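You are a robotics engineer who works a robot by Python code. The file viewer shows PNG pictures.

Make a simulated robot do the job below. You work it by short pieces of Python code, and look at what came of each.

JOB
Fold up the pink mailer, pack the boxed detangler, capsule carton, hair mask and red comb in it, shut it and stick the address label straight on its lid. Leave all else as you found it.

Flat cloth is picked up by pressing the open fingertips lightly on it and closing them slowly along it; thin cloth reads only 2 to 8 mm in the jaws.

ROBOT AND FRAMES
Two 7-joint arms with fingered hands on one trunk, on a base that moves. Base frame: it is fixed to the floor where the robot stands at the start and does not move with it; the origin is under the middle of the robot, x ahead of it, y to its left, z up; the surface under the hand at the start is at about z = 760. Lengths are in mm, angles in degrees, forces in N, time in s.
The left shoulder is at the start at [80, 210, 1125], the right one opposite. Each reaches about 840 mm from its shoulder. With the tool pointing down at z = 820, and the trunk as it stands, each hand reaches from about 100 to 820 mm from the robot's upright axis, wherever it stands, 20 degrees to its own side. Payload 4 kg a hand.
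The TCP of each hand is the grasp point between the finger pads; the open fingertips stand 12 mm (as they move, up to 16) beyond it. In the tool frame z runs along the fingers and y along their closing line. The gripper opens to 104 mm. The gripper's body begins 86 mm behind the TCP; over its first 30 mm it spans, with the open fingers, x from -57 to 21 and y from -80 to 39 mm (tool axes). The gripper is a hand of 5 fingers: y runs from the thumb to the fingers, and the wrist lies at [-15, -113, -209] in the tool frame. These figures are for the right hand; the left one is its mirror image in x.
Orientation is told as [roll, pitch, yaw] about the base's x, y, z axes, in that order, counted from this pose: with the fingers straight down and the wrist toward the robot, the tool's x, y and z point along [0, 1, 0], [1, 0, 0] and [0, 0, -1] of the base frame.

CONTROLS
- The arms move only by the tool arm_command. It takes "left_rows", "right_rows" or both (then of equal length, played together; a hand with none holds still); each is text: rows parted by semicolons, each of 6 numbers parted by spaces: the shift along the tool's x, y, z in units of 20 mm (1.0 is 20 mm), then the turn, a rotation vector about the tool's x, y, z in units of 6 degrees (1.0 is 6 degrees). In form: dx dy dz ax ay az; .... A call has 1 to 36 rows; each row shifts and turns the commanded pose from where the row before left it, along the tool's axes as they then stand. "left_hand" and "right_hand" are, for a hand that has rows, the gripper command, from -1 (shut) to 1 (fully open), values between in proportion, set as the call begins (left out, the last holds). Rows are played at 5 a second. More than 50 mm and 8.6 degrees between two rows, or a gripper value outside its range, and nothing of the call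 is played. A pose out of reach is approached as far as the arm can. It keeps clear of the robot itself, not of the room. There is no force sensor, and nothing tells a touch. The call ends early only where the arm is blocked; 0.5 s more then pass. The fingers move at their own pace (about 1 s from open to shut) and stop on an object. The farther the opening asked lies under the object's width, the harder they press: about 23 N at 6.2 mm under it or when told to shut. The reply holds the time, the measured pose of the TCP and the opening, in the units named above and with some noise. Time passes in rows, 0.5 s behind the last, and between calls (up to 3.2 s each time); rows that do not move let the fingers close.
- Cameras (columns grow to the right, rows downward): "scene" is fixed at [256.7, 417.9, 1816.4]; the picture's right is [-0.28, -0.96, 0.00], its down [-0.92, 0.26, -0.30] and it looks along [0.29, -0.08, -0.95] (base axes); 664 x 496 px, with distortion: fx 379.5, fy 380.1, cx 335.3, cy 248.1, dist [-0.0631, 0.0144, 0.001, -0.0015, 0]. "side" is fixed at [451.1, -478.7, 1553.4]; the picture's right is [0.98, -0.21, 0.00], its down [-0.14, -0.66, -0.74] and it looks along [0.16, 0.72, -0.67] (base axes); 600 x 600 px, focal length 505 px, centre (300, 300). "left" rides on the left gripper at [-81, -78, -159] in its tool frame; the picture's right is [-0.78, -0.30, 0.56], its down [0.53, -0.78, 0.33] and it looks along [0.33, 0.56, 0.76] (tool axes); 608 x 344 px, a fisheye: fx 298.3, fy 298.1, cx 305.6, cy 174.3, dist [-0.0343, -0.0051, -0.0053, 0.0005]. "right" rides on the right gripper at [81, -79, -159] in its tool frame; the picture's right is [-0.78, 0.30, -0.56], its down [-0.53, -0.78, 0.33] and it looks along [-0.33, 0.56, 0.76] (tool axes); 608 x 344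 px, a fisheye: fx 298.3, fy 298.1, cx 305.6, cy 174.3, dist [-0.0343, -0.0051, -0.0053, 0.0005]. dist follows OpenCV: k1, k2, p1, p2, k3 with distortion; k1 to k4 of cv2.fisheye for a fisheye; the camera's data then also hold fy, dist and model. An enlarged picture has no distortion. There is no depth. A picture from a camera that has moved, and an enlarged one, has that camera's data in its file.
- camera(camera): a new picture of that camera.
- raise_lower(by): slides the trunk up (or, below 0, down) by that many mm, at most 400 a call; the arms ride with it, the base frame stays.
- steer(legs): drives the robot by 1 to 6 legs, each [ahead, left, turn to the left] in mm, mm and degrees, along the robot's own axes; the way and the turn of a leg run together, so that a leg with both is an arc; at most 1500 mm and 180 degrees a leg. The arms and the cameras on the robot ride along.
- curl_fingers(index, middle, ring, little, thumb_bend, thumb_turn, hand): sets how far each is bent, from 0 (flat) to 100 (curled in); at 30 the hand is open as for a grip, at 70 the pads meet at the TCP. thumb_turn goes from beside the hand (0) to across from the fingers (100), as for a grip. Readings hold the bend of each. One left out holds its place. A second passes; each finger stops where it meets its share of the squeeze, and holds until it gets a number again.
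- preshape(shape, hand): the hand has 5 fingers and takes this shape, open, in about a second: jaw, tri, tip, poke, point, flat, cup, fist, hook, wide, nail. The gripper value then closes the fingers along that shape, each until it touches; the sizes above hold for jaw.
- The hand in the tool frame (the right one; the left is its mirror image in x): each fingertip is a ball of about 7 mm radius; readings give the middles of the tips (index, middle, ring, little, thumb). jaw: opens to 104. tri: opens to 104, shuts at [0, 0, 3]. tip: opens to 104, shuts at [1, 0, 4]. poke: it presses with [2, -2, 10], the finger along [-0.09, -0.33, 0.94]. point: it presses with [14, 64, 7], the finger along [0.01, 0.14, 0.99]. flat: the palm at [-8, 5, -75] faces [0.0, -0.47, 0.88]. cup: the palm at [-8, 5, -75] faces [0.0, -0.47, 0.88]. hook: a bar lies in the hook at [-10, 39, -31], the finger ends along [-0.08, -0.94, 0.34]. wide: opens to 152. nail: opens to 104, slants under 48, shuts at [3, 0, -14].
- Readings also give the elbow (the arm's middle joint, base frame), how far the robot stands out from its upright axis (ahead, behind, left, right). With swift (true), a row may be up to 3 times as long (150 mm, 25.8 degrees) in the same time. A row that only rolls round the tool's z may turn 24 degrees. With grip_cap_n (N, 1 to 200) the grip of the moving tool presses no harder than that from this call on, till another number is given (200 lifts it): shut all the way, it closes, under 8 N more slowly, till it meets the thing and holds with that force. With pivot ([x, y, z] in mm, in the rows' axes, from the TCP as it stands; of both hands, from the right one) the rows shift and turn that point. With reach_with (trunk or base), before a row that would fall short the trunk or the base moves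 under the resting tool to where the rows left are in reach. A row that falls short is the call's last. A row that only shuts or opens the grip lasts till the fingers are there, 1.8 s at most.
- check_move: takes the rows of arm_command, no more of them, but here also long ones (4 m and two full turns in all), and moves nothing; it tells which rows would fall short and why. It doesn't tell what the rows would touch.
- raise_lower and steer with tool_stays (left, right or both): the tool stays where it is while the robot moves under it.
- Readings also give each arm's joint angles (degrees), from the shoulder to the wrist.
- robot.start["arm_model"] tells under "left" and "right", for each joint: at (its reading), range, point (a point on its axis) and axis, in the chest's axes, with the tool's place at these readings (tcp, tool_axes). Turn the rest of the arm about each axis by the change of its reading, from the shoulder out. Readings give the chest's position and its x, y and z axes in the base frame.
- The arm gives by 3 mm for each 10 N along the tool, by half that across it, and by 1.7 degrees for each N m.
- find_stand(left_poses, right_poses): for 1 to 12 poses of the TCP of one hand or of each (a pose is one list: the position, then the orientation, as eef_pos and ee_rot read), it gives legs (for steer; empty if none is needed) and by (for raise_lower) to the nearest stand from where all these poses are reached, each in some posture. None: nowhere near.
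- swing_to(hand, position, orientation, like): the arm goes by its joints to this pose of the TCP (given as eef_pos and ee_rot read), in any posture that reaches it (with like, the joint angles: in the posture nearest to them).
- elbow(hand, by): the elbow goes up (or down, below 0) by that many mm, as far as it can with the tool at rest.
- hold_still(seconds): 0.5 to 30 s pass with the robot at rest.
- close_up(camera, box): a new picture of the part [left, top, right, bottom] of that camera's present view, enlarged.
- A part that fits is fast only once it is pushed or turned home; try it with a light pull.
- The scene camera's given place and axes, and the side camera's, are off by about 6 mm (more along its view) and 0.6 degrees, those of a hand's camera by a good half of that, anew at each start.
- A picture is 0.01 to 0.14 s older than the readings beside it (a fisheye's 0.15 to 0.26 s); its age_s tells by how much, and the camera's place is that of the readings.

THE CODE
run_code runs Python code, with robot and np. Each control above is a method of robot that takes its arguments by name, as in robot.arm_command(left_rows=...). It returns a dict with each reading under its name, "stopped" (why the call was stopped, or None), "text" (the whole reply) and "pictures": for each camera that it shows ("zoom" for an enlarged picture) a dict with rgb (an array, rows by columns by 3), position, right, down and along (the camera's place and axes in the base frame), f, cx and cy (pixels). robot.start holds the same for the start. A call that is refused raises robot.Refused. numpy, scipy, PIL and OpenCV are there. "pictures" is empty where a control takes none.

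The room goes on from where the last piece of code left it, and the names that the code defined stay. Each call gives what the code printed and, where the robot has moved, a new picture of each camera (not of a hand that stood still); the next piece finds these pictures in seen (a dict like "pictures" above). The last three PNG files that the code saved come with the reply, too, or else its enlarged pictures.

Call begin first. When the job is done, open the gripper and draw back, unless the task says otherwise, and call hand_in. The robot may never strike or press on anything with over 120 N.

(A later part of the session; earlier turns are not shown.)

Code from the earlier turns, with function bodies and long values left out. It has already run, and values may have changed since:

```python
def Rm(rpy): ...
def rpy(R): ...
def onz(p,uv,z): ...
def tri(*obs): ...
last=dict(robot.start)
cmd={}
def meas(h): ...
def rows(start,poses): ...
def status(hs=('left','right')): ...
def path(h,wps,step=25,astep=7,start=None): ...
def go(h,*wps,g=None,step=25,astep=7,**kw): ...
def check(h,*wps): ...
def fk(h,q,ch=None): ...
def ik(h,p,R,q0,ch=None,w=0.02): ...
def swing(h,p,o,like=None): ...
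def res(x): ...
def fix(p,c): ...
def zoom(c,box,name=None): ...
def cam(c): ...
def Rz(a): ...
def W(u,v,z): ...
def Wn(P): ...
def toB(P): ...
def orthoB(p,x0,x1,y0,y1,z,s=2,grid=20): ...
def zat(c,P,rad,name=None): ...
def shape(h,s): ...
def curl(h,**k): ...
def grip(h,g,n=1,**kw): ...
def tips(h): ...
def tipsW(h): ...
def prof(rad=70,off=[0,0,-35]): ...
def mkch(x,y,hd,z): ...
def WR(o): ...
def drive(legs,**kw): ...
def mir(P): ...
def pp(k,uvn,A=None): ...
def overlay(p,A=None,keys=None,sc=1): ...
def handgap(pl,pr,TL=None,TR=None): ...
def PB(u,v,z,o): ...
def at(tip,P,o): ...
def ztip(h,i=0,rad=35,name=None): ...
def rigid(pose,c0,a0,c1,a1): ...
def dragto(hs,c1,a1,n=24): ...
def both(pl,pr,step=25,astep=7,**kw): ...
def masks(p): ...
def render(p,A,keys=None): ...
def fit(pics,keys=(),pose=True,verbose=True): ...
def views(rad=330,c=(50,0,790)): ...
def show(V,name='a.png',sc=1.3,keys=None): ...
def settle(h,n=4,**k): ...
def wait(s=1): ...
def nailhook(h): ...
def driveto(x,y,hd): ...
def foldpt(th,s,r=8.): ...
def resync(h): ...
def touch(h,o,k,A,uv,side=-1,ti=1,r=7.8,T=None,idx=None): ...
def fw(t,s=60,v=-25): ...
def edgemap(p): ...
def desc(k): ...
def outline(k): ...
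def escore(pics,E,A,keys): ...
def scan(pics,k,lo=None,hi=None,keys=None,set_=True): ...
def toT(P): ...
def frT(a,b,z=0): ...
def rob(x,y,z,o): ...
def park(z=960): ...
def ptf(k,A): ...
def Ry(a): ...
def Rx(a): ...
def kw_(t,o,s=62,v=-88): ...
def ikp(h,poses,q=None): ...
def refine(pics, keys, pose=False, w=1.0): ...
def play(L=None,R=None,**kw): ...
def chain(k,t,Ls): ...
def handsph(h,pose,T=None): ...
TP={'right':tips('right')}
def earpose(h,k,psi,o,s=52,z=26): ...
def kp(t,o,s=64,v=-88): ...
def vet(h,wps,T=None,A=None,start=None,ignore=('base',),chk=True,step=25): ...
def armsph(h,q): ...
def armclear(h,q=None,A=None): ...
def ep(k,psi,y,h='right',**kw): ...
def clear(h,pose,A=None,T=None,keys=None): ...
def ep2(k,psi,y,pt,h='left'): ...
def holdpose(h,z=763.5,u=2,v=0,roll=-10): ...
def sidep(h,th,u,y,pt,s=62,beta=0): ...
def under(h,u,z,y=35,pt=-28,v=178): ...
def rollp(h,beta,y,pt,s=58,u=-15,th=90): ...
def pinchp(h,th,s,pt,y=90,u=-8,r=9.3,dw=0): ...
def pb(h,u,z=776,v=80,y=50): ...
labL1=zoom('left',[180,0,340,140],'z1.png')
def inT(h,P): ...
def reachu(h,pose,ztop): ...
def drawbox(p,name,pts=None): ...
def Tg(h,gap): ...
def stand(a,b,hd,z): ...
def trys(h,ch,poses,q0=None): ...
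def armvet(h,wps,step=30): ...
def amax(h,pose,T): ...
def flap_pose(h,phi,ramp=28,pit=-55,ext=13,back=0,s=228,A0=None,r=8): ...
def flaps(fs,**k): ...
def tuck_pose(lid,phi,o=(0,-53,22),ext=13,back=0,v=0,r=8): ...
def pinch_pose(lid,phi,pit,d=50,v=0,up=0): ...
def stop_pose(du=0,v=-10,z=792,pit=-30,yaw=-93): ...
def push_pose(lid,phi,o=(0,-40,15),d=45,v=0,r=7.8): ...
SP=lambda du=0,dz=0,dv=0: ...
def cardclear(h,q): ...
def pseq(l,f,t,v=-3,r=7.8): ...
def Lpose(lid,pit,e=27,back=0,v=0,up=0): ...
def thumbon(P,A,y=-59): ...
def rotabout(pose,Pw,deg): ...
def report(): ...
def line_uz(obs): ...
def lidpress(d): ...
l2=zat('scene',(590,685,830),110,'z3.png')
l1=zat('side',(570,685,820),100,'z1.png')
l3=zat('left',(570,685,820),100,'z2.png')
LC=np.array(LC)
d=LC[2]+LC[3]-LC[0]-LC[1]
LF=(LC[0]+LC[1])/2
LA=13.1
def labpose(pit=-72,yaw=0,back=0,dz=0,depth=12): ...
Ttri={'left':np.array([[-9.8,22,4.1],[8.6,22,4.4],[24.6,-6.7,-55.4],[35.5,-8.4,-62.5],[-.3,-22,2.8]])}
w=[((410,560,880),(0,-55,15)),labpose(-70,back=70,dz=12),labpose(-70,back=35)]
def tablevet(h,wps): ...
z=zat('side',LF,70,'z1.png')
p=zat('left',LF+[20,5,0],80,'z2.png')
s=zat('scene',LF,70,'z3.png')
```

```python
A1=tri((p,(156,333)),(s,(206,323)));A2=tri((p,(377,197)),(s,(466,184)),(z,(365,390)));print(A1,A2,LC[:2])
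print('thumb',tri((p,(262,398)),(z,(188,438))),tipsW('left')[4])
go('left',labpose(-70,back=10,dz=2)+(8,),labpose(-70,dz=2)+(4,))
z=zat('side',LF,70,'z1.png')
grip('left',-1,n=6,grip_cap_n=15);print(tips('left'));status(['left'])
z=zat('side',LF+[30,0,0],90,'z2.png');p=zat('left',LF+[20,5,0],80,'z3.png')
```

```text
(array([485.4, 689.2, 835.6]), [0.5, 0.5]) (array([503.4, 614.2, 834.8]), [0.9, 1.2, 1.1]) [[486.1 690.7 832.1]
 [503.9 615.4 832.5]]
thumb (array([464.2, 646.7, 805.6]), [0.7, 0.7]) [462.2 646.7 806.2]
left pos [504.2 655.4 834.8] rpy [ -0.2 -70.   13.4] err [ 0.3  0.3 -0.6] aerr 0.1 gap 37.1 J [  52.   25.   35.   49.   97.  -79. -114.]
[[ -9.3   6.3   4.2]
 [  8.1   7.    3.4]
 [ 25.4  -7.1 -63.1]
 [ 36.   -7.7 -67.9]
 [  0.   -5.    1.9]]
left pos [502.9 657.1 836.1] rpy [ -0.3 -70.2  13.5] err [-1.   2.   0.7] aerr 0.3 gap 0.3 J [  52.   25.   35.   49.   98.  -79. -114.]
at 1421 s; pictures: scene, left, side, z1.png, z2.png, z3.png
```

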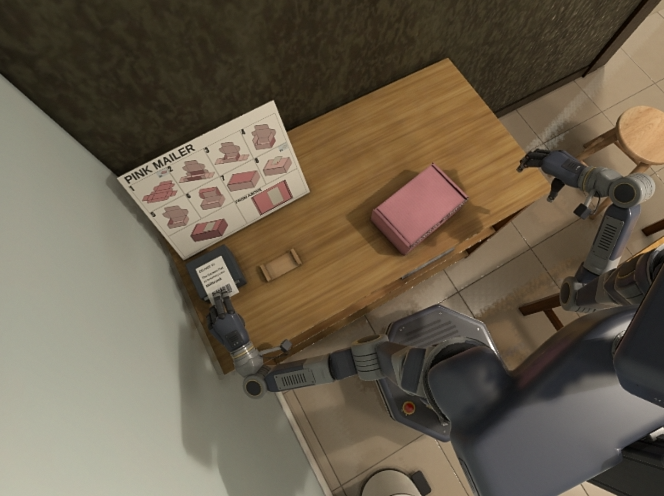

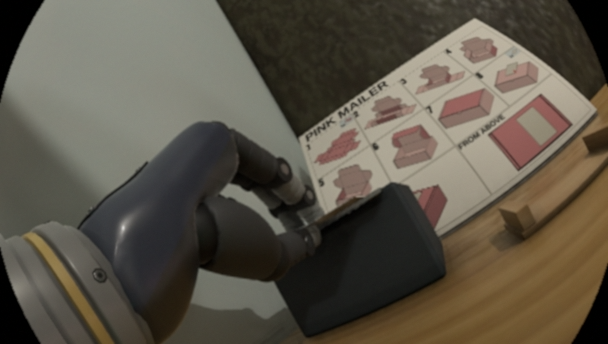

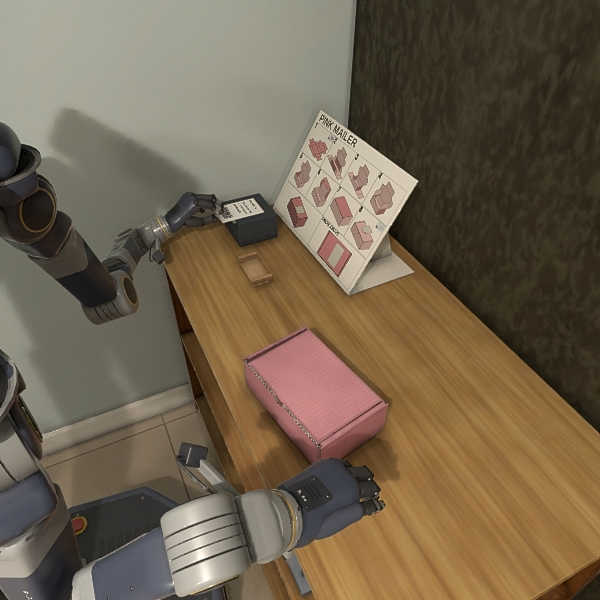

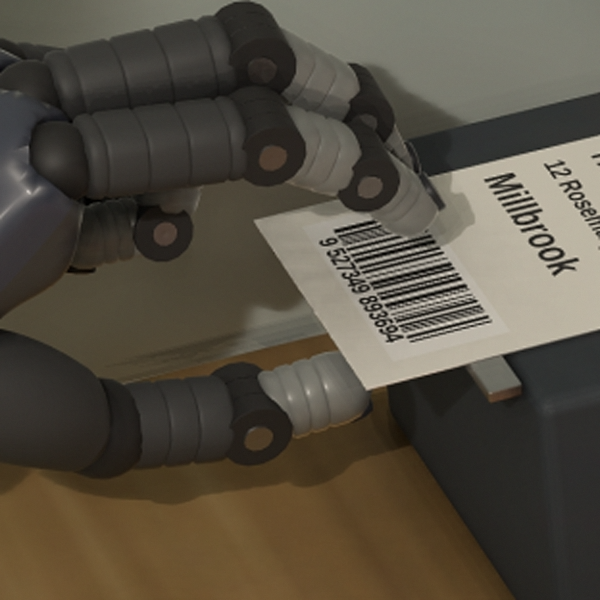

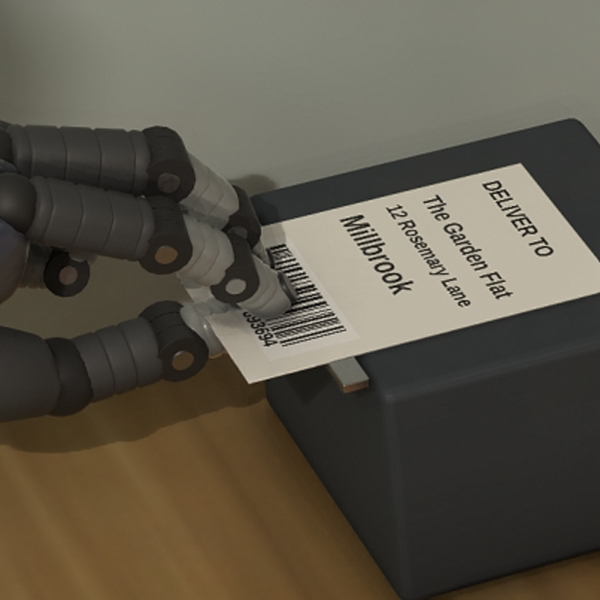

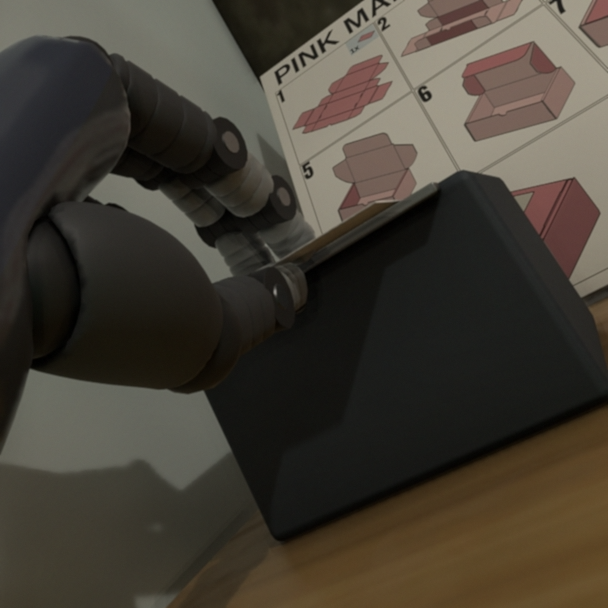

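```python
go('left',labpose(-70,dz=8,back=2)+(2,),labpose(-70,dz=16,back=6)+(3,))
print(tips('left'))
z=zat('side',LF+[30,0,0],90,'z1.png');s=zat('scene',LF+[40,0,0],100,'z2.png')
```

```text
left pos [496.4 653.3 847.7] rpy [ -0.3 -70.1  13.4] err [-1.7 -0.4 -1.7] aerr 0.1 gap 0.2 J [  51.   24.   35.   54.   97.  -79. -110.]
[[ -9.3   6.3   4.2]
 [  7.9   6.4   3.1]
 [ 24.7  -4.2 -66.3]
 [ 37.   -5.  -71.7]
 [  0.   -5.    1.9]]
at 1423 s; pictures: scene, left, side, z1.png, z2.png
```

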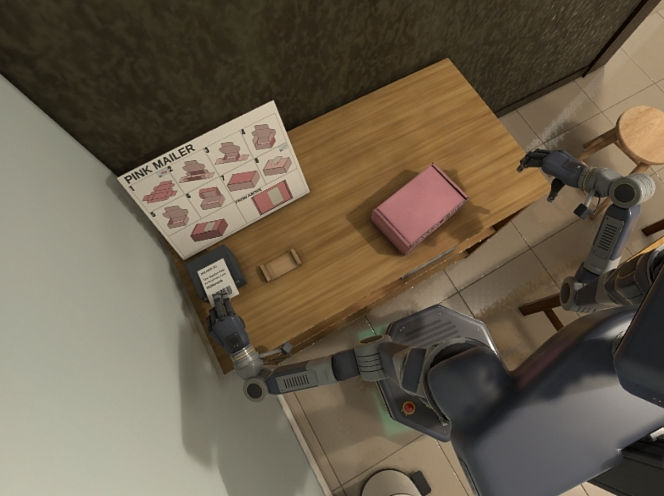

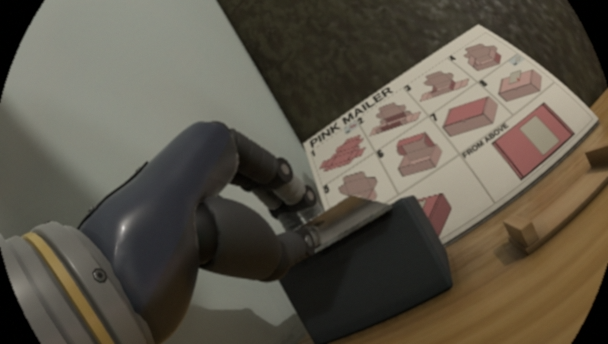

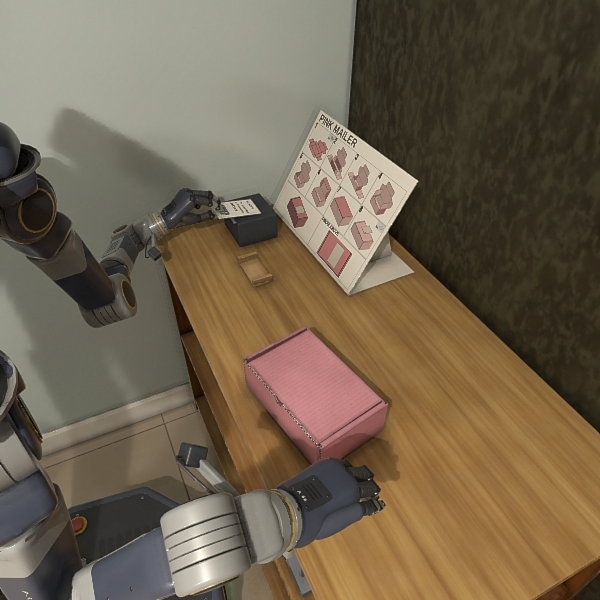

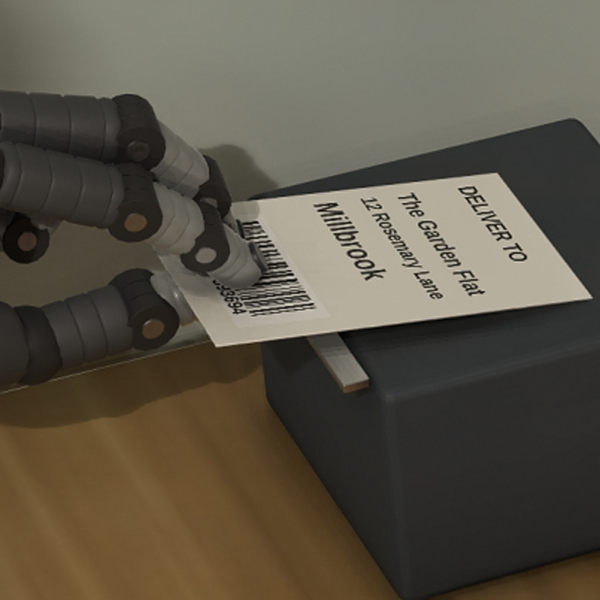

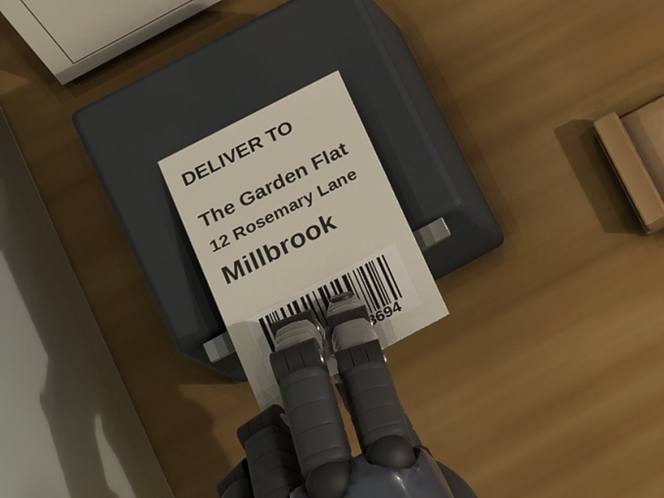

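```python
go('left',labpose(-70,dz=45,back=10)+(6,),labpose(-70,dz=70,back=20)+(8,))
Pc=cmd['left'][0]+cmd['left'][1]@[0,0,45]
z=zat('side',Pc,85,'z1.png');s=zat('scene',Pc,95,'z2.png');p=zat('left',Pc,90,'z3.png');print(tips('left'))
```

```text
left pos [484.4 650.7 903.5] rpy [ -0.4 -69.9  13.4] err [-0.1  0.1  0.1] aerr 0.2 gap 0.9 J [ 52.  21.  32.  67.  97. -76. -99.]
[[ -9.1   4.7   3.3]
 [  9.1   5.8   3.1]
 [ 24.7  -4.2 -66.3]
 [ 37.   -5.  -71.7]
 [  0.   -5.    1.9]]
at 1425 s; pictures: scene, left, side, z1.png, z2.png, z3.png
```

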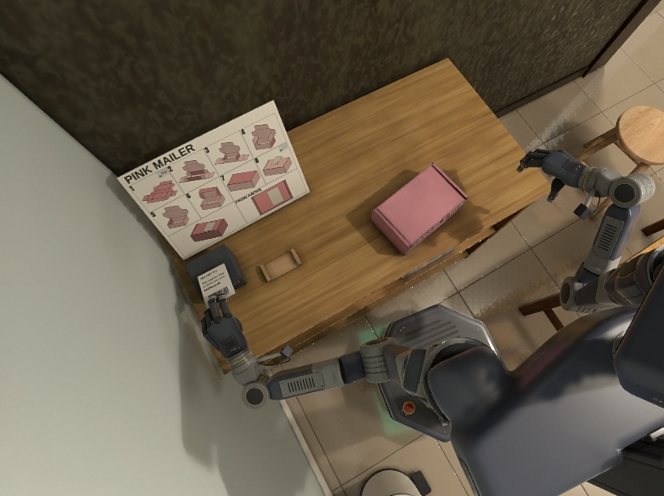

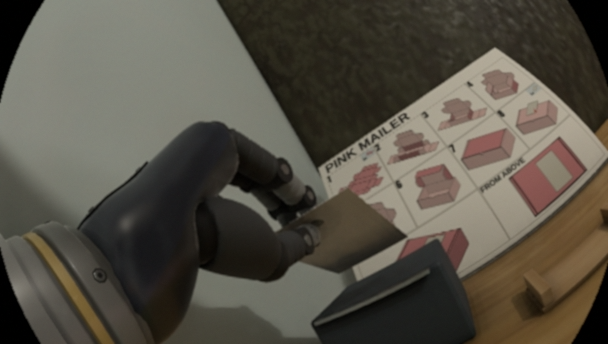

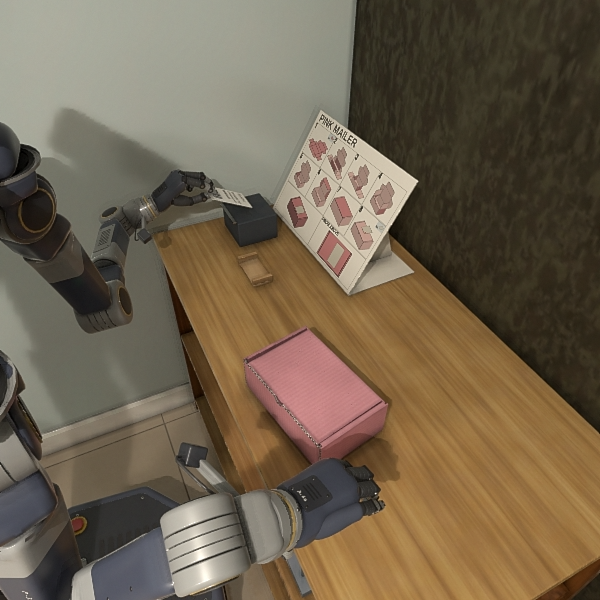

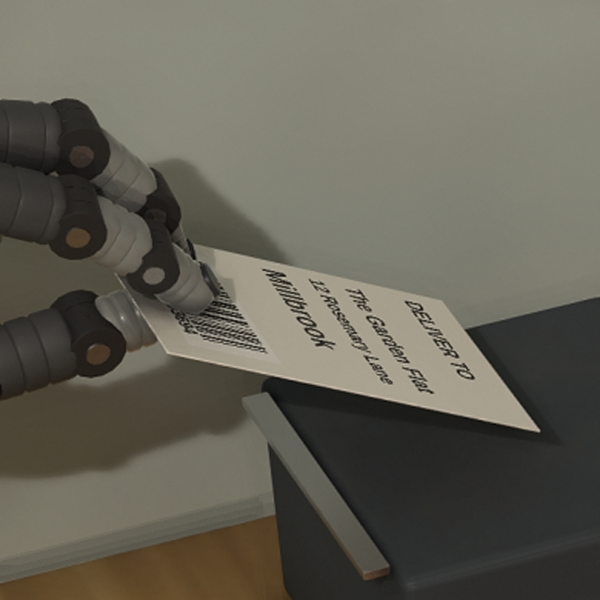

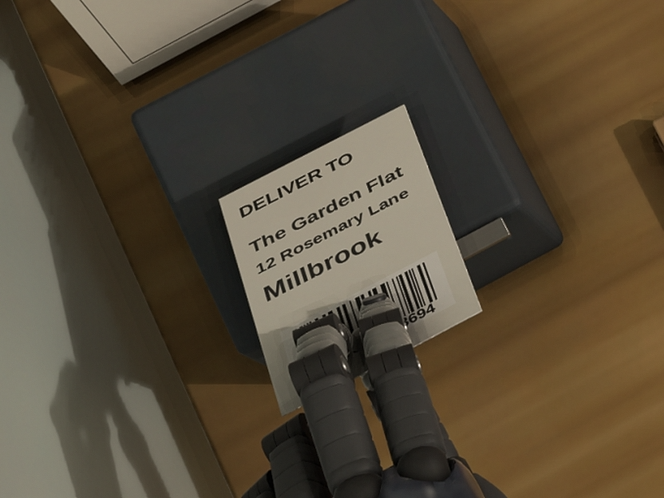

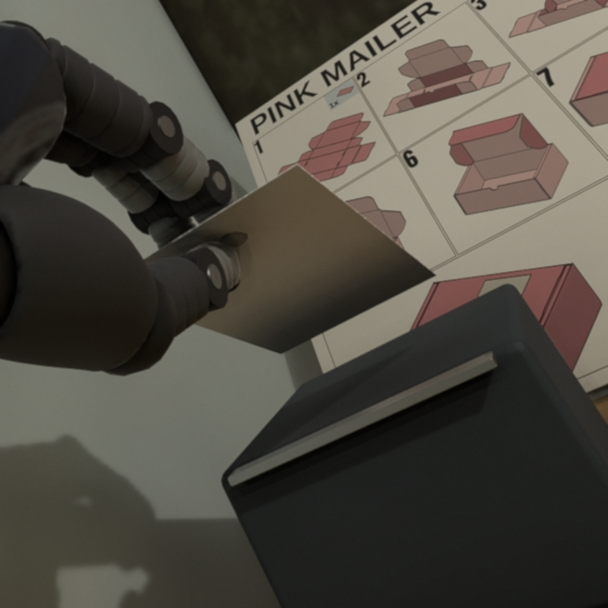

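```python
def labinhand(obs):
    out={}
    for nm,o in obs.items():
        X,e=tri(*o);out[nm]=inT('left',X);print(nm,X.round(1),e,out[nm].round(1))
    return out
H1=labinhand({'FR':((z,(169,354)),(s,(482,311)),(p,(298,165))),'BR':((z,(540,432)),(s,(404,104)),(p,(436,274))),'BL':((z,(441,300)),(s,(219,199)),(p,(282,353)))})
d=H1['BR']-H1['FR'];print('len',np.linalg.norm(d),'pitch in hand',np.degrees(np.arctan2(d[1],d[2])),'yaw',np.degrees(np.arctan2(d[0],d[2])))
go('left',labpose(-70,dz=100,back=30)+(8,));wait(2)
Pc=cmd['left'][0]+cmd['left'][1]@[0,-10,45]
z=zat('side',Pc,85,'z1.png');s=zat('scene',Pc,95,'z2.png');p=zat('left',Pc,90,'z3.png');print(tips('left'))
```

```text
FR [484.6 609.3 908.1] [1.2, 0.9, 0.8] [-40.4   1.1 -10.1]
BR [584.  632.8 856.9] [1.0, 0.8, 0.8] [-39.8 -11.9 103.4]
BL [566.6 706.9 857.5] [0.7, 0.9, 0.7] [ 36.3 -11.3 102.9]
len 114.20189752318612 pitch in hand -6.544079638330237 yaw 0.3189007997791208
left pos [477.1 648.1 933.7] rpy [ -0.3 -69.9  13.3] err [ 2.4 -0.2  0.3] aerr 0.2 gap 0.9 J [ 52.  21.  32.  73.  96. -76. -93.]
[[ -7.7   5.6   4. ]
 [  9.1   5.8   3.1]
 [ 24.7  -4.2 -66.3]
 [ 37.   -5.  -71.7]
 [  0.   -5.    1.9]]
at 1428 s; pictures: scene, left, side, z1.png, z2.png, z3.png
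```

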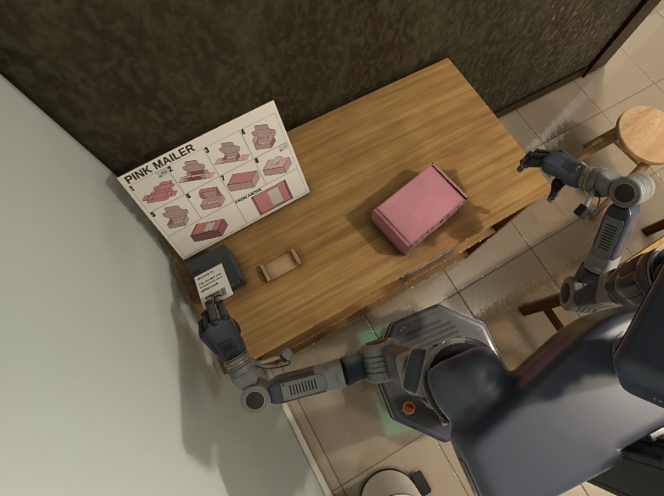

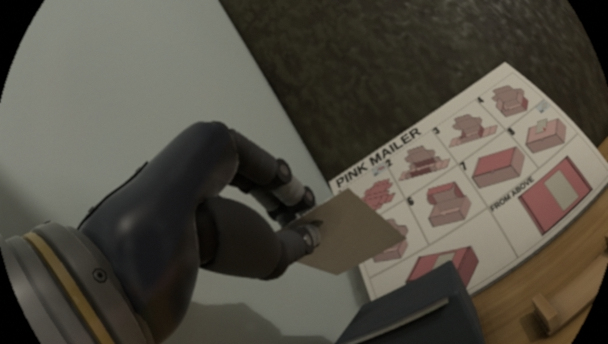

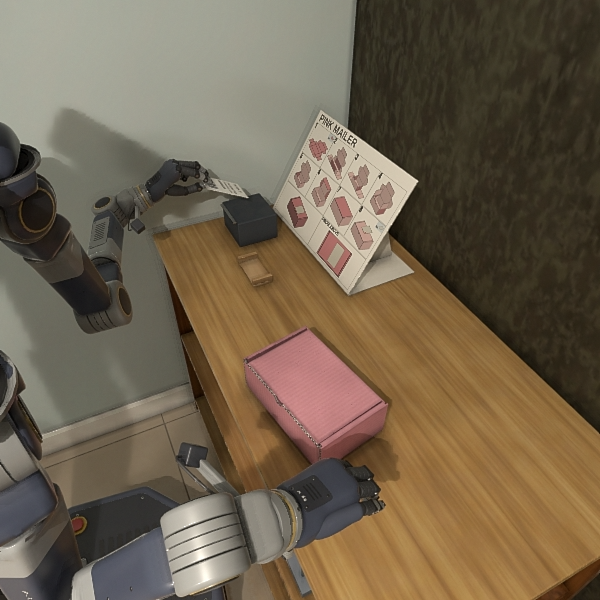

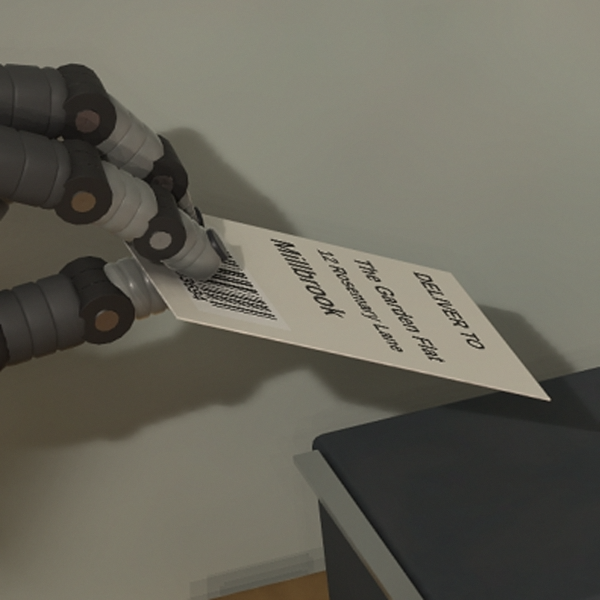

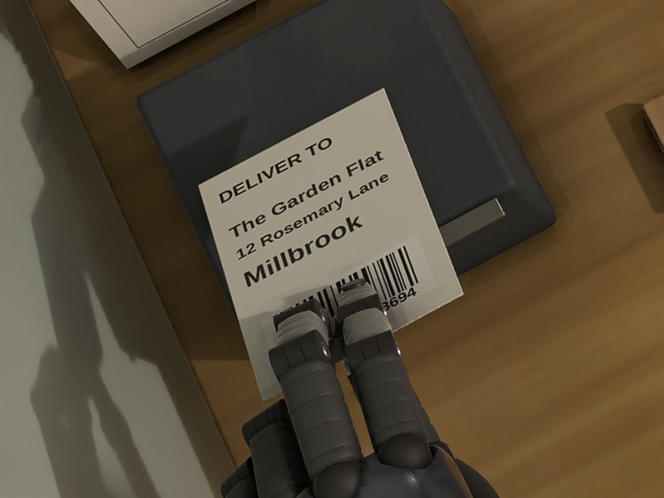

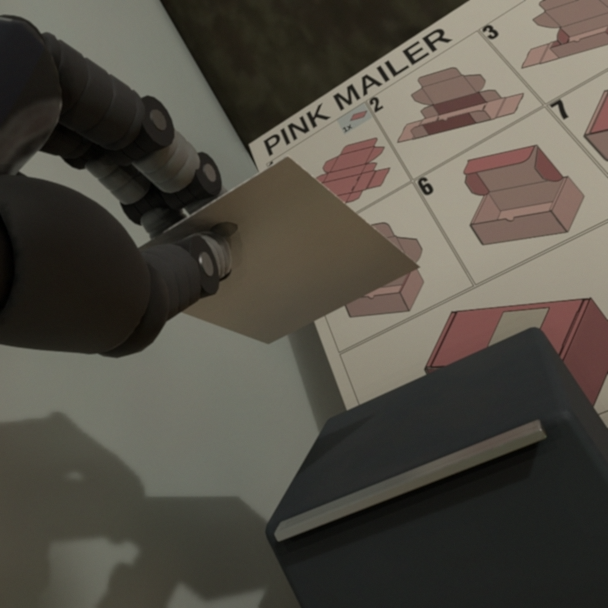

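```python
H2=labinhand({'FR':((z,(177,319)),(s,(463,294)),(p,(287,157))),'BR':((z,(550,401)),(s,(384,88)),(p,(420,266))),'BL':((z,(450,272)),(s,(199,185)),(p,(269,344)))})
HL={k:(H1[k]+H2[k])/2 for k in H1};HL['FL']=HL['FR']+HL['BL']-HL['BR']
LCh=np.array([HL[k] for k in('FL','FR','BR','BL')]);print(LCh)
ZL=839.2;UC=2.5
def placepose(pit=-78,h=22,du=0,dv=0,dyaw=0,roll=0):
    # pinch point h over the lid, far edge at UC+57
    L=101.3;uf=UC+57.2+du;up=uf-np.sqrt(L*L-min(h,32)**2)
    return at((-1.8,0,3),(up,dv,ZL+h),(roll,pit,dyaw))
for pit,h in((-72,24),(-76,24),(-76,20),(-80,24),(-80,28)):
    P=placepose(pit,h);print(pit,h,clear('left',P),toB(P[0]+LCh@P[1].T)[:,2].round(1))
w=[((470,450,950),(0,-72,15)),((500,230,950),(0,-74,18)),placepose(-76,70)]
tablevet('left',w+[placepose(-76,24)]);vet('left',w+[placepose(-76,24)])
def pinpose(dz=0,u=UC+50,v=0,o=(0,-22,70)): return at(TP['right'][0],(u,v,ZL+7+dz),o)
print(clear('right',pinpose(),T=TP['right']),handgap(placepose(-76,24),pinpose()));check('right',pinpose(40),pinpose())
```

```text
FR [476.6 608.  938. ] [1.0, 1.1, 0.9] [-40.6   2.9 -10. ]
BR [575.6 632.5 886.4] [0.9, 1.1, 0.9] [-39.2 -10.5 103.4]
BL [557.6 706.7 886.8] [0.4, 1.0, 0.8] [ 37.1 -10.2 102.6]
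[[ 35.7   2.5 -10.7]
 [-40.5   2.  -10.1]
 [-39.5 -11.2 103.4]
 [ 36.7 -10.7 102.7]]
-72 24 {'table': 19.2, 'F': (6.6, 66), 'lid': (6.2, 67), 'T': (7.7, 67)} [869.8 869.2 821.5 822.2]
-76 24 {'table': 2.8, 'F': (3.7, 66), 'lid': (4.7, 67), 'T': (6.6, 67)} [868.9 868.3 828.1 828.7]
-76 20 {'table': -1.2, 'F': (0.7, 66), 'lid': (0.7, 67), 'T': (2.7, 67)} [864.9 864.3 824.1 824.7]
-80 24 {'table': -13.3, 'F': (0.8, 66), 'lid': (3.2, 67), 'T': (5.1, 66)} [868.  867.5 834.8 835.3]
-80 28 {'table': -9.3, 'F': (4.2, 66), 'lid': (7.2, 67), 'T': (7.8, 66)} [872.  871.5 838.8 839.3]
table gap 57 max b 1054 [  90.  -64.  -31.   75.  111.  -84. -170.]
left 27 rows {'table': (2.8, 26, None), 'F': (3.7, 26, 66), 'lid': (4.7, 26, 67), 'T': (6.6, 26, 67)} hands 126
left hand would fall short: row 18, 19, 20, 21, 22, 23, 24, 25 (row 18: the arm would meet the robot's body; short by 21.0 mm and 1.0 degrees; another posture of the arm reaches the last pose; with reach_with the robot looks for a place from which the rows are in reach)
{'table': 79.2, 'lid': (0.3, 33)} 71.38860763505804
every row is in reach
right fingertips at the last pose, as now bent (base frame): [[665.0, 72.0, 834.0], [681.0, 75.0, 834.0], [698.0, 73.0, 837.0], [713.0, 77.0, 854.0], [683.0, -32.0, 800.0]]
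at 1428 s; pictures: scene, side
```

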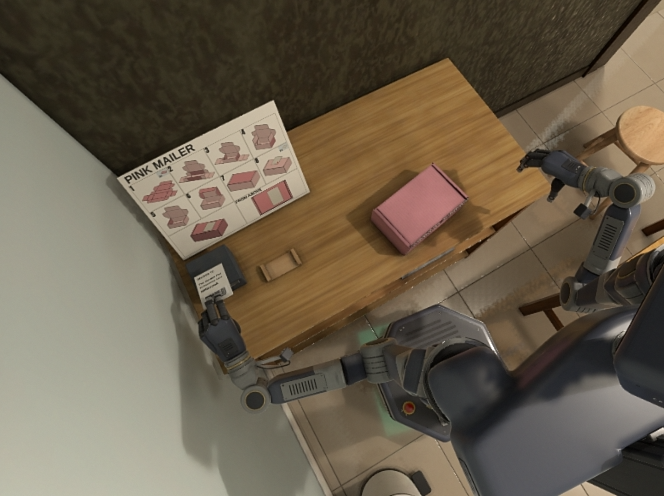

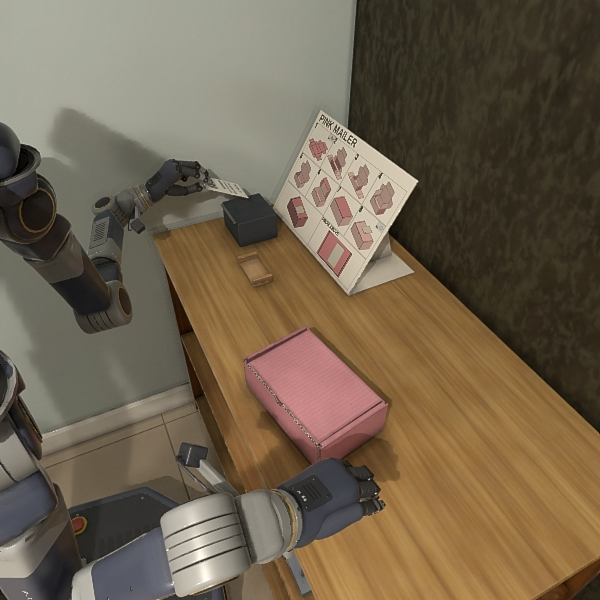

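```python
def pl(P): return [*map(float,P[0]),*map(float,rpy(P[1]))]
print(robot.find_stand(left_poses=[pl(placepose(-70,24)),pl(placepose(-70,80)),pl(placepose(-70,24,du=-50))],right_poses=[pl(pinpose()),pl(pinpose(40))])['text'])
for s in[(-440,400,5,1160),(-460,350,5,1160),(-440,380,-5,1160),(-480,420,0,1160)]:
    ch=stand(*s);P=frT(*s[:2]);print(s,P.round(),'bin',round(np.linalg.norm(P[:2]-[-230,320])),'leg',round(np.linalg.norm(P[:2]-[243,-512])))
    for q0 in([0,0,10,100,60,20,-60.],[0,0,10,100,-90,-50,90.]):
        q,e=ik('left',*placepose(-70,24),np.array(q0,float),ch);pts=fk('left',q,ch)[2];L=np.linspace(pts[3],pts[5],12)
        print('  L',q.round(),round(e,1),'forearm to axis',np.linalg.norm(L[:,:2]-P[:2],axis=1).min().round(),'elbow',pts[3].round())
    trys('right',ch,[pinpose()],q0=np.array([60,20,-30,90,60,-80,-70.]))
```

```text
legs: [[75.0, -75.0, 0.0]]
by: 0.0
(-440, 400, 5, 1160) [ 54. -84.   0.] bin 494 leg 468
  L [-25.   0. -14.  80.  65.  63. -69.] 0.0 forearm to axis 212.0 elbow [ 99. 142. 860.]
  L [ -24.    0.  -15.   80. -115.  -63.  111.] 0.0 forearm to axis 212.0 elbow [ 99. 142. 860.]
    [ -9.  70. -15.   4.  77. -72. -99.] 0.2 elbow [ 418. -227. 1039.] [-117.  179. 1039.]
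(-460, 350, 5, 1160) [  45. -137.    0.] bin 534 leg 424
  L [-17.  -3. -10.  83.  59.  53. -63.] 0.0 forearm to axis 219.0 elbow [ 71.  89. 862.]
  L [ -20.   -3.   -8.   83. -120.  -54.  117.] 0.0 forearm to axis 219.0 elbow [ 71.  90. 862.]
    [-14.  70. -14.   4.  77. -65. -96.] 13.8 elbow [ 404. -255. 1041.] [-137.  155. 1041.]
(-440, 380, -5, 1160) [  58. -103.    0.] bin 512 leg 448
  L [-12. -10. -13.  88.  61.  60. -66.] 0.0 forearm to axis 211.0 elbow [ 88. 123. 868.]
  L [ -20.  -10.   -6.   88. -118.  -62.  113.] 0.0 forearm to axis 217.0 elbow [ 92. 129. 868.]
    [-22.  70. -14.   4.  76. -64. -98.] 23.5 elbow [ 383. -246. 1042.] [-155.  169. 1042.]
(-480, 420, 0, 1160) [ 10. -73.   0.] bin 461 leg 497
  L [-25.   5.  -8.  75.  66.  62. -69.] 0.0 forearm to axis 222.0 elbow [ 95. 136. 860.]
  L [ -21.    5.  -12.   75. -114.  -62.  111.] 0.0 forearm to axis 224.0 elbow [ 96. 137. 860.]
    [ -13.   71.  -14.    4.   75.  -65. -100.] 34.4 elbow [ 359. -227. 1043.] [-174.  193. 1043.]
at 1428 s; pictures: scene, side
```

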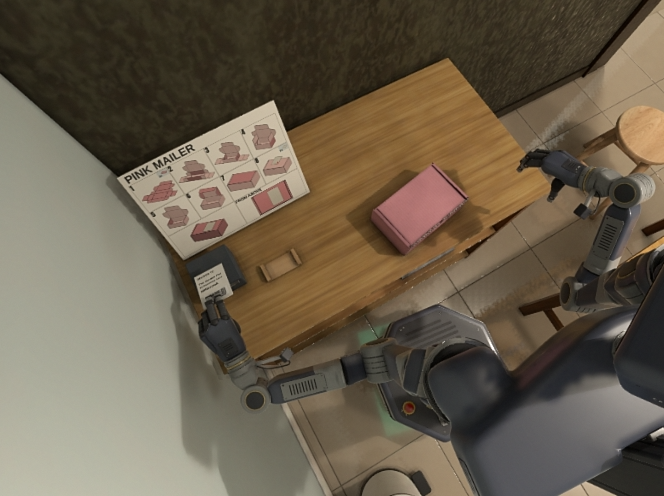

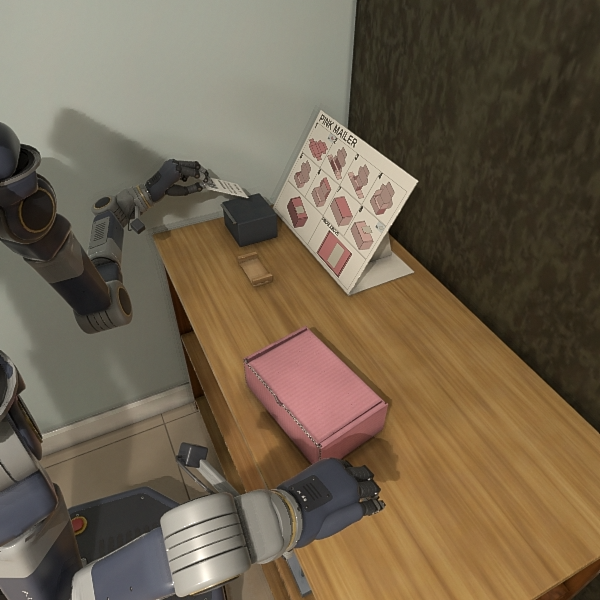

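```python
go('left',((500,520,955),(0,-70,13),15))
P=frT(-428,372);driveto(P[0],P[1],14)
status()
w=[((520,260,945),(0,-70,22)),placepose(-70,85)]
vet('left',w+[placepose(-70,24),placepose(-70,24,du=-45)]);ikp('left',path('left',w+[placepose(-70,24)],step=70))
oP=(0,-22,50)
check('right',pinpose(40,o=oP),pinpose(o=oP));print(handgap(placepose(-70,24),pinpose(o=oP)))
```

```text
left pos [499.7 521.5 956.4] rpy [ -0.2 -69.9  13.3] err [-0.3  1.5  1.4] aerr 0.2 gap 0.7 J [ 36.  -3.  27. 101. 107. -55. -92.]
None [69.1, -106.2, 13.6] [479.0, 270.0, 512.0, 385.0]
left pos [374.7 438.2 956.1] rpy [ -0.1 -70.   21.3] err [0. 0. 0.] aerr 0.0 gap 0.4 J [ 36.  -3.  27. 101. 107. -55. -92.]
right pos [ 535.2 -271.6  928.9] rpy [  0.4 -14.8  33.1] err [0. 0. 0.] aerr 0.0 gap 95.8 J [ 67.  15. -36. 127.  45. -94. -25.]
left 24 rows {'table': (27.5, 21, None), 'F': (8.1, 21, 66), 'lid': (7.0, 21, 67), 'T': (8.4, 21, 67)} hands 169
every row is in reach
   [ 33. -10.  18. 105. 111. -43. -99.] 0.0
   [  31.  -14.    7.  108.  117.  -31. -110.] 0.0
   [  33.  -15.   -8.  108.  127.  -22. -126.] 0.0
   [  48.  -16.  -33.  106.  140.  -16. -147.] 0.0
   [  62.  -24.  -50.  105.  143.  -19. -160.] 0.0
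   [  70.  -34.  -58.  102.  142.  -24. -170.] 0.0
   [  79.  -50.  -59.   98.  126.  -36. -170.] 0.0
   [  86.  -64.  -53.   92.  112.  -49. -170.] 6.5
   [  96.  -64.  -43.   81.  105.  -64. -170.] 5.9
every row is in reach
right fingertips at the last pose, as now bent (base frame): [[658.0, 71.0, 833.0], [675.0, 68.0, 833.0], [690.0, 61.0, 836.0], [706.0, 59.0, 854.0], [640.0, -33.0, 800.0]]
57.85244918347193
at 1433 s; pictures: scene, right, left, side
```

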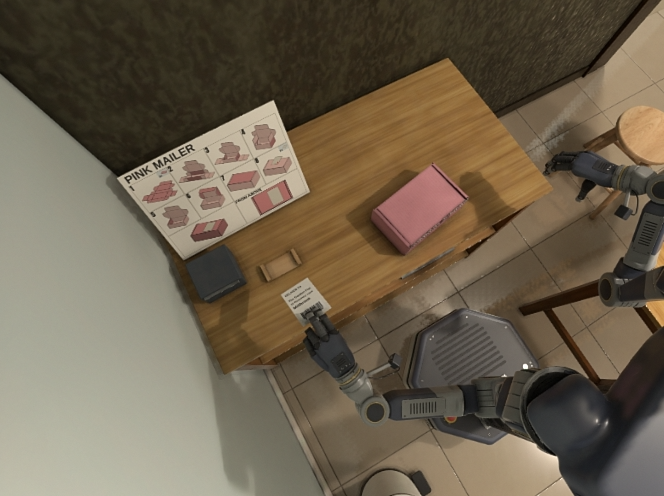

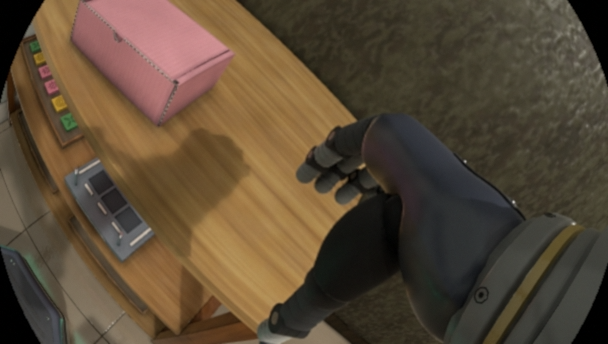

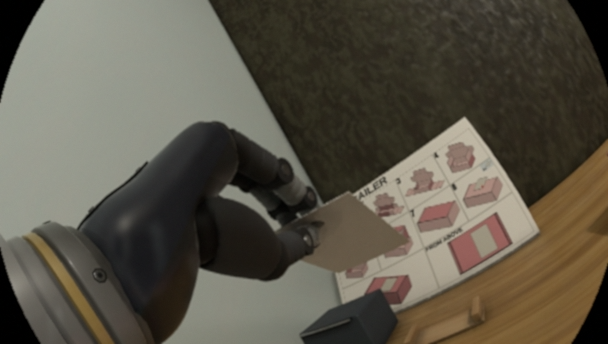

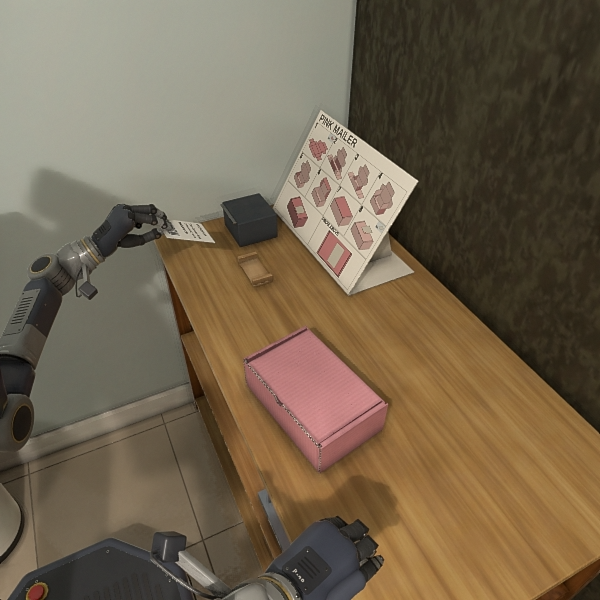

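```python
Pt=placepose(-70,115)
q0=np.array(last['left_joint angles']);q1,e=ik('left',*Pt,np.array([-25,0,-14,80,65,55,-69.]));print(q1.round(),e)
for t in np.linspace(0,1,9):
    p_,R_,pts=fk('left',q0+(q1-q0)*t);print(p_.round(),np.round(rpy(R_)),'label z min',(p_+LCh@R_.T)[:,2].min().round(),'gap',round(handgap((p_,R_),cmd['right'])))
ikp('left',[placepose(-70,60),placepose(-70,24),placepose(-70,24,du=-45)],q1)
```

```text
[-27.   2. -15.  96.  76.  52. -87.] 0.009741569188613759
[375. 435. 957.] [  0. -70.  21.] label z min 912.0 gap 546
[436. 419. 944.] [ -5. -67.  26.] label z min 892.0 gap 517
[490. 390. 932.] [ -6. -64.  27.] label z min 875.0 gap 482
[536. 349. 923.] [ -5. -62.  26.] label z min 864.0 gap 441
[571. 299. 919.] [ -2. -61.  25.] label z min 859.0 gap 382
[593. 242. 920.] [  0. -62.  23.] label z min 861.0 gap 319
[600. 180. 927.] [  2. -63.  21.] label z min 870.0 gap 258
[593. 118. 940.] [  3. -66.  21.] label z min 887.0 gap 203
[570.  57. 955.] [ -0. -70.  24.] label z min 909.0 gap 165
   [-27.   1. -15.  86.  68.  55. -75.] 0.0
   [-27.   1. -16.  80.  64.  59. -67.] 0.0
   [-30.  -4. -19.  84.  64.  64. -70.] 0.0
at 1433 s; pictures: none, as the robot has not moved
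```

```python
go('left',(cmd['left'][0]+[20,0,30],None))
swing('left',Pt[0],Pt[1],like=q1)
go('left',placepose(-70,70)+(12,))
shape('right','point')
z=zat('side',W(0,0,860),135,'z1.png');s=zat('scene',W(0,0,860),150,'z2.png');p=zat('left',W(0,0,860),110,'z3.png')
```

```text
left pos [392.9 437.  983.8] rpy [ -0.2 -69.9  21.3] err [-1.8 -1.2 -2.3] aerr 0.1 gap 0.4 J [ 35.  -1.  26. 104. 101. -51. -86.]
Traceback (most recent call last):
  File "code181", line 2, in <module>
    swing('left',Pt[0],Pt[1],like=q1)
    ~~~~~^^^^^^^^^^^^^^^^^^^^^^^^^^^^
  File "code10", line 8, in swing
    r=upd(robot.swing_to(**a));cmd[h]=(np.array(p,float),Rm(o))
          ~~~~~~~~~~~~~~^^^^^
Refused: it found no way there; nothing moved
at 1434 s; pictures: scene, left, side
```

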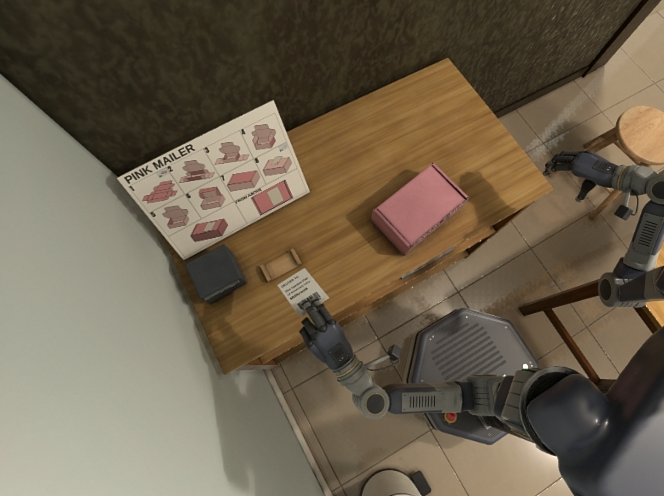

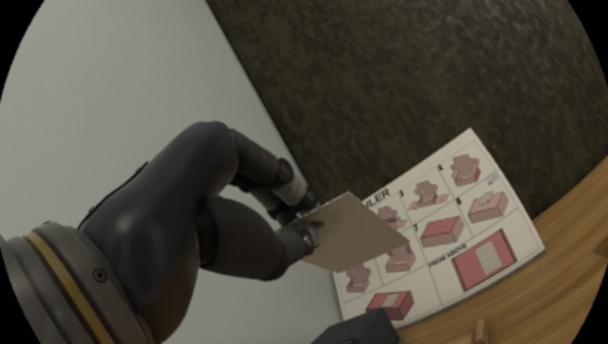

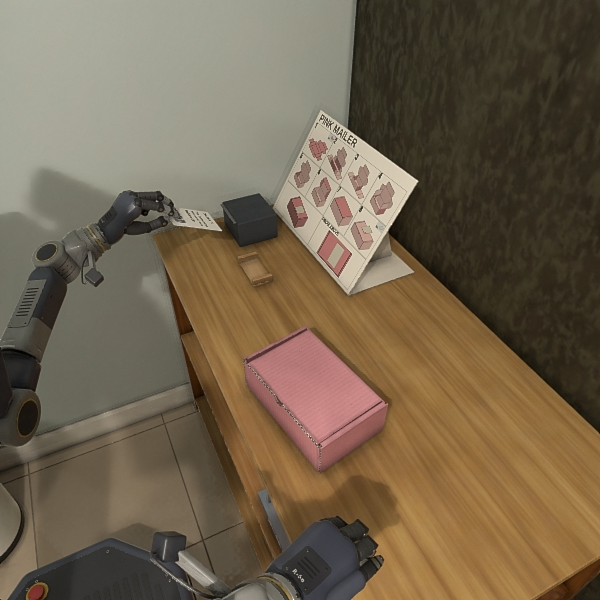

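```python
q0=np.array(last['left_joint angles'])
routeA=[fk('left',q0+(q1-q0)*t)[:2] for t in np.linspace(0.1,1,10)]
tail=[placepose(-70,70),placepose(-70,24),placepose(-70,24,du=-45)]
print('A');check('left',*routeA,*tail)
routeB=[((470,380,990),(0,-45,15)),((540,250,990),(0,-35,18)),((575,100,985),(0,-35,24)),placepose(-45,130),placepose(-58,110),placepose(-70,90)]
print('B');check('left',*routeB,*tail);ikp('left',path('left',routeB+tail,step=80,astep=14))
print(robot.check_move(left_rows=rows(cmd['left'],[placepose(-70,24)]))['text'])
```

```text
A
every row is in reach
left fingertips at the last pose, as now bent (base frame): [[535.0, 30.0, 867.0], [528.0, 47.0, 869.0], [459.0, 34.0, 883.0], [450.0, 43.0, 884.0], [527.0, 37.0, 859.0]]
B
every row is in reach
left fingertips at the last pose, as now bent (base frame): [[534.0, 30.0, 867.0], [528.0, 47.0, 869.0], [459.0, 34.0, 883.0], [449.0, 43.0, 884.0], [527.0, 37.0, 859.0]]
   [ 31.   4.  22. 112.  73. -52. -61.] 0.0
   [ 27.  12.  18. 115.  49. -62. -40.] 0.0
   [ 16.  11.  11. 121.  26. -60. -21.] 0.0
   [  3.  16.   4. 121.   2. -65.  -3.] 0.0
   [-10.  16.  -4. 120. -21. -67.  16.] 0.0
   [-22.  21. -10. 113. -39. -74.  32.] 0.0
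   [-26.  14. -16. 109. -58. -66.  49.] 0.0
   [-25.   5. -18. 103. -82. -54.  72.] 0.0
   [ -24.    2.  -18.   92. -108.  -54.   99.] 0.0
   [ -24.    1.  -18.   88. -111.  -55.  103.] 0.0
   [ -24.    1.  -18.   80. -116.  -59.  113.] 0.0
   [ -27.   -4.  -22.   84. -116.  -64.  110.] 0.0
every row is in reach
left fingertips at the last pose, as now bent (base frame): [[576.0, 49.0, 867.0], [569.0, 65.0, 869.0], [500.0, 53.0, 883.0], [491.0, 62.0, 884.0], [568.0, 55.0, 859.0]]
at 1434 s; pictures: scene, side
```

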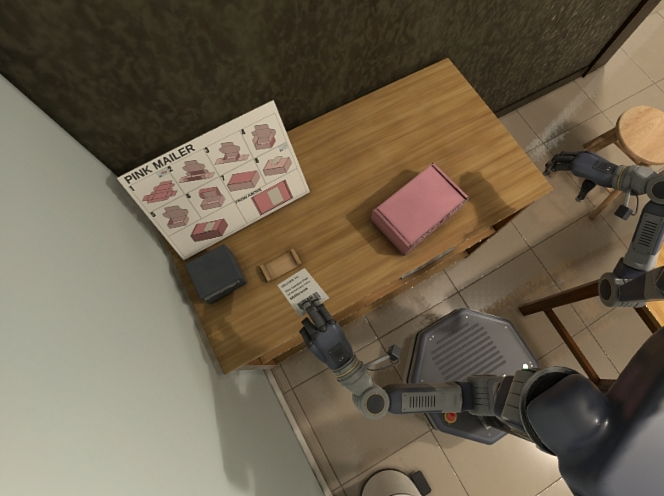

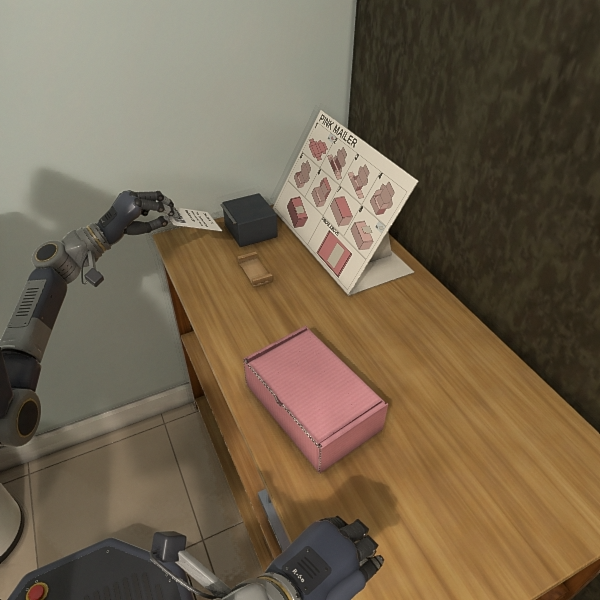

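```python
go('left',*routeB,placepose(-70,66)+(10,))
shape('right','point')
z=zat('side',W(0,0,860),135,'z1.png');s=zat('scene',W(0,0,860),150,'z2.png');p=zat('left',W(0,0,860),110,'z3.png')
Pm=meas('left');print(toB(Pm[0]+LCh@Pm[1].T).round(1));print(last['left_elbow'])
```

```text
left pos [570.6  55.  905.1] rpy [  0.1 -69.8  23.3] err [ 0.1 -2.1 -1.1] aerr 0.6 gap 0.8 J [ -24.    1.  -19.   88. -111.  -55.  104.]
[[-48.8  35.6 911.2]
 [-49.1 -40.6 910.4]
 [ 52.8 -40.5 858.9]
 [ 53.1  35.7 859.6]]
[83.2, 121.5, 859.0]
at 1441 s; pictures: scene, right, left, side, z1.png, z2.png, z3.png
```

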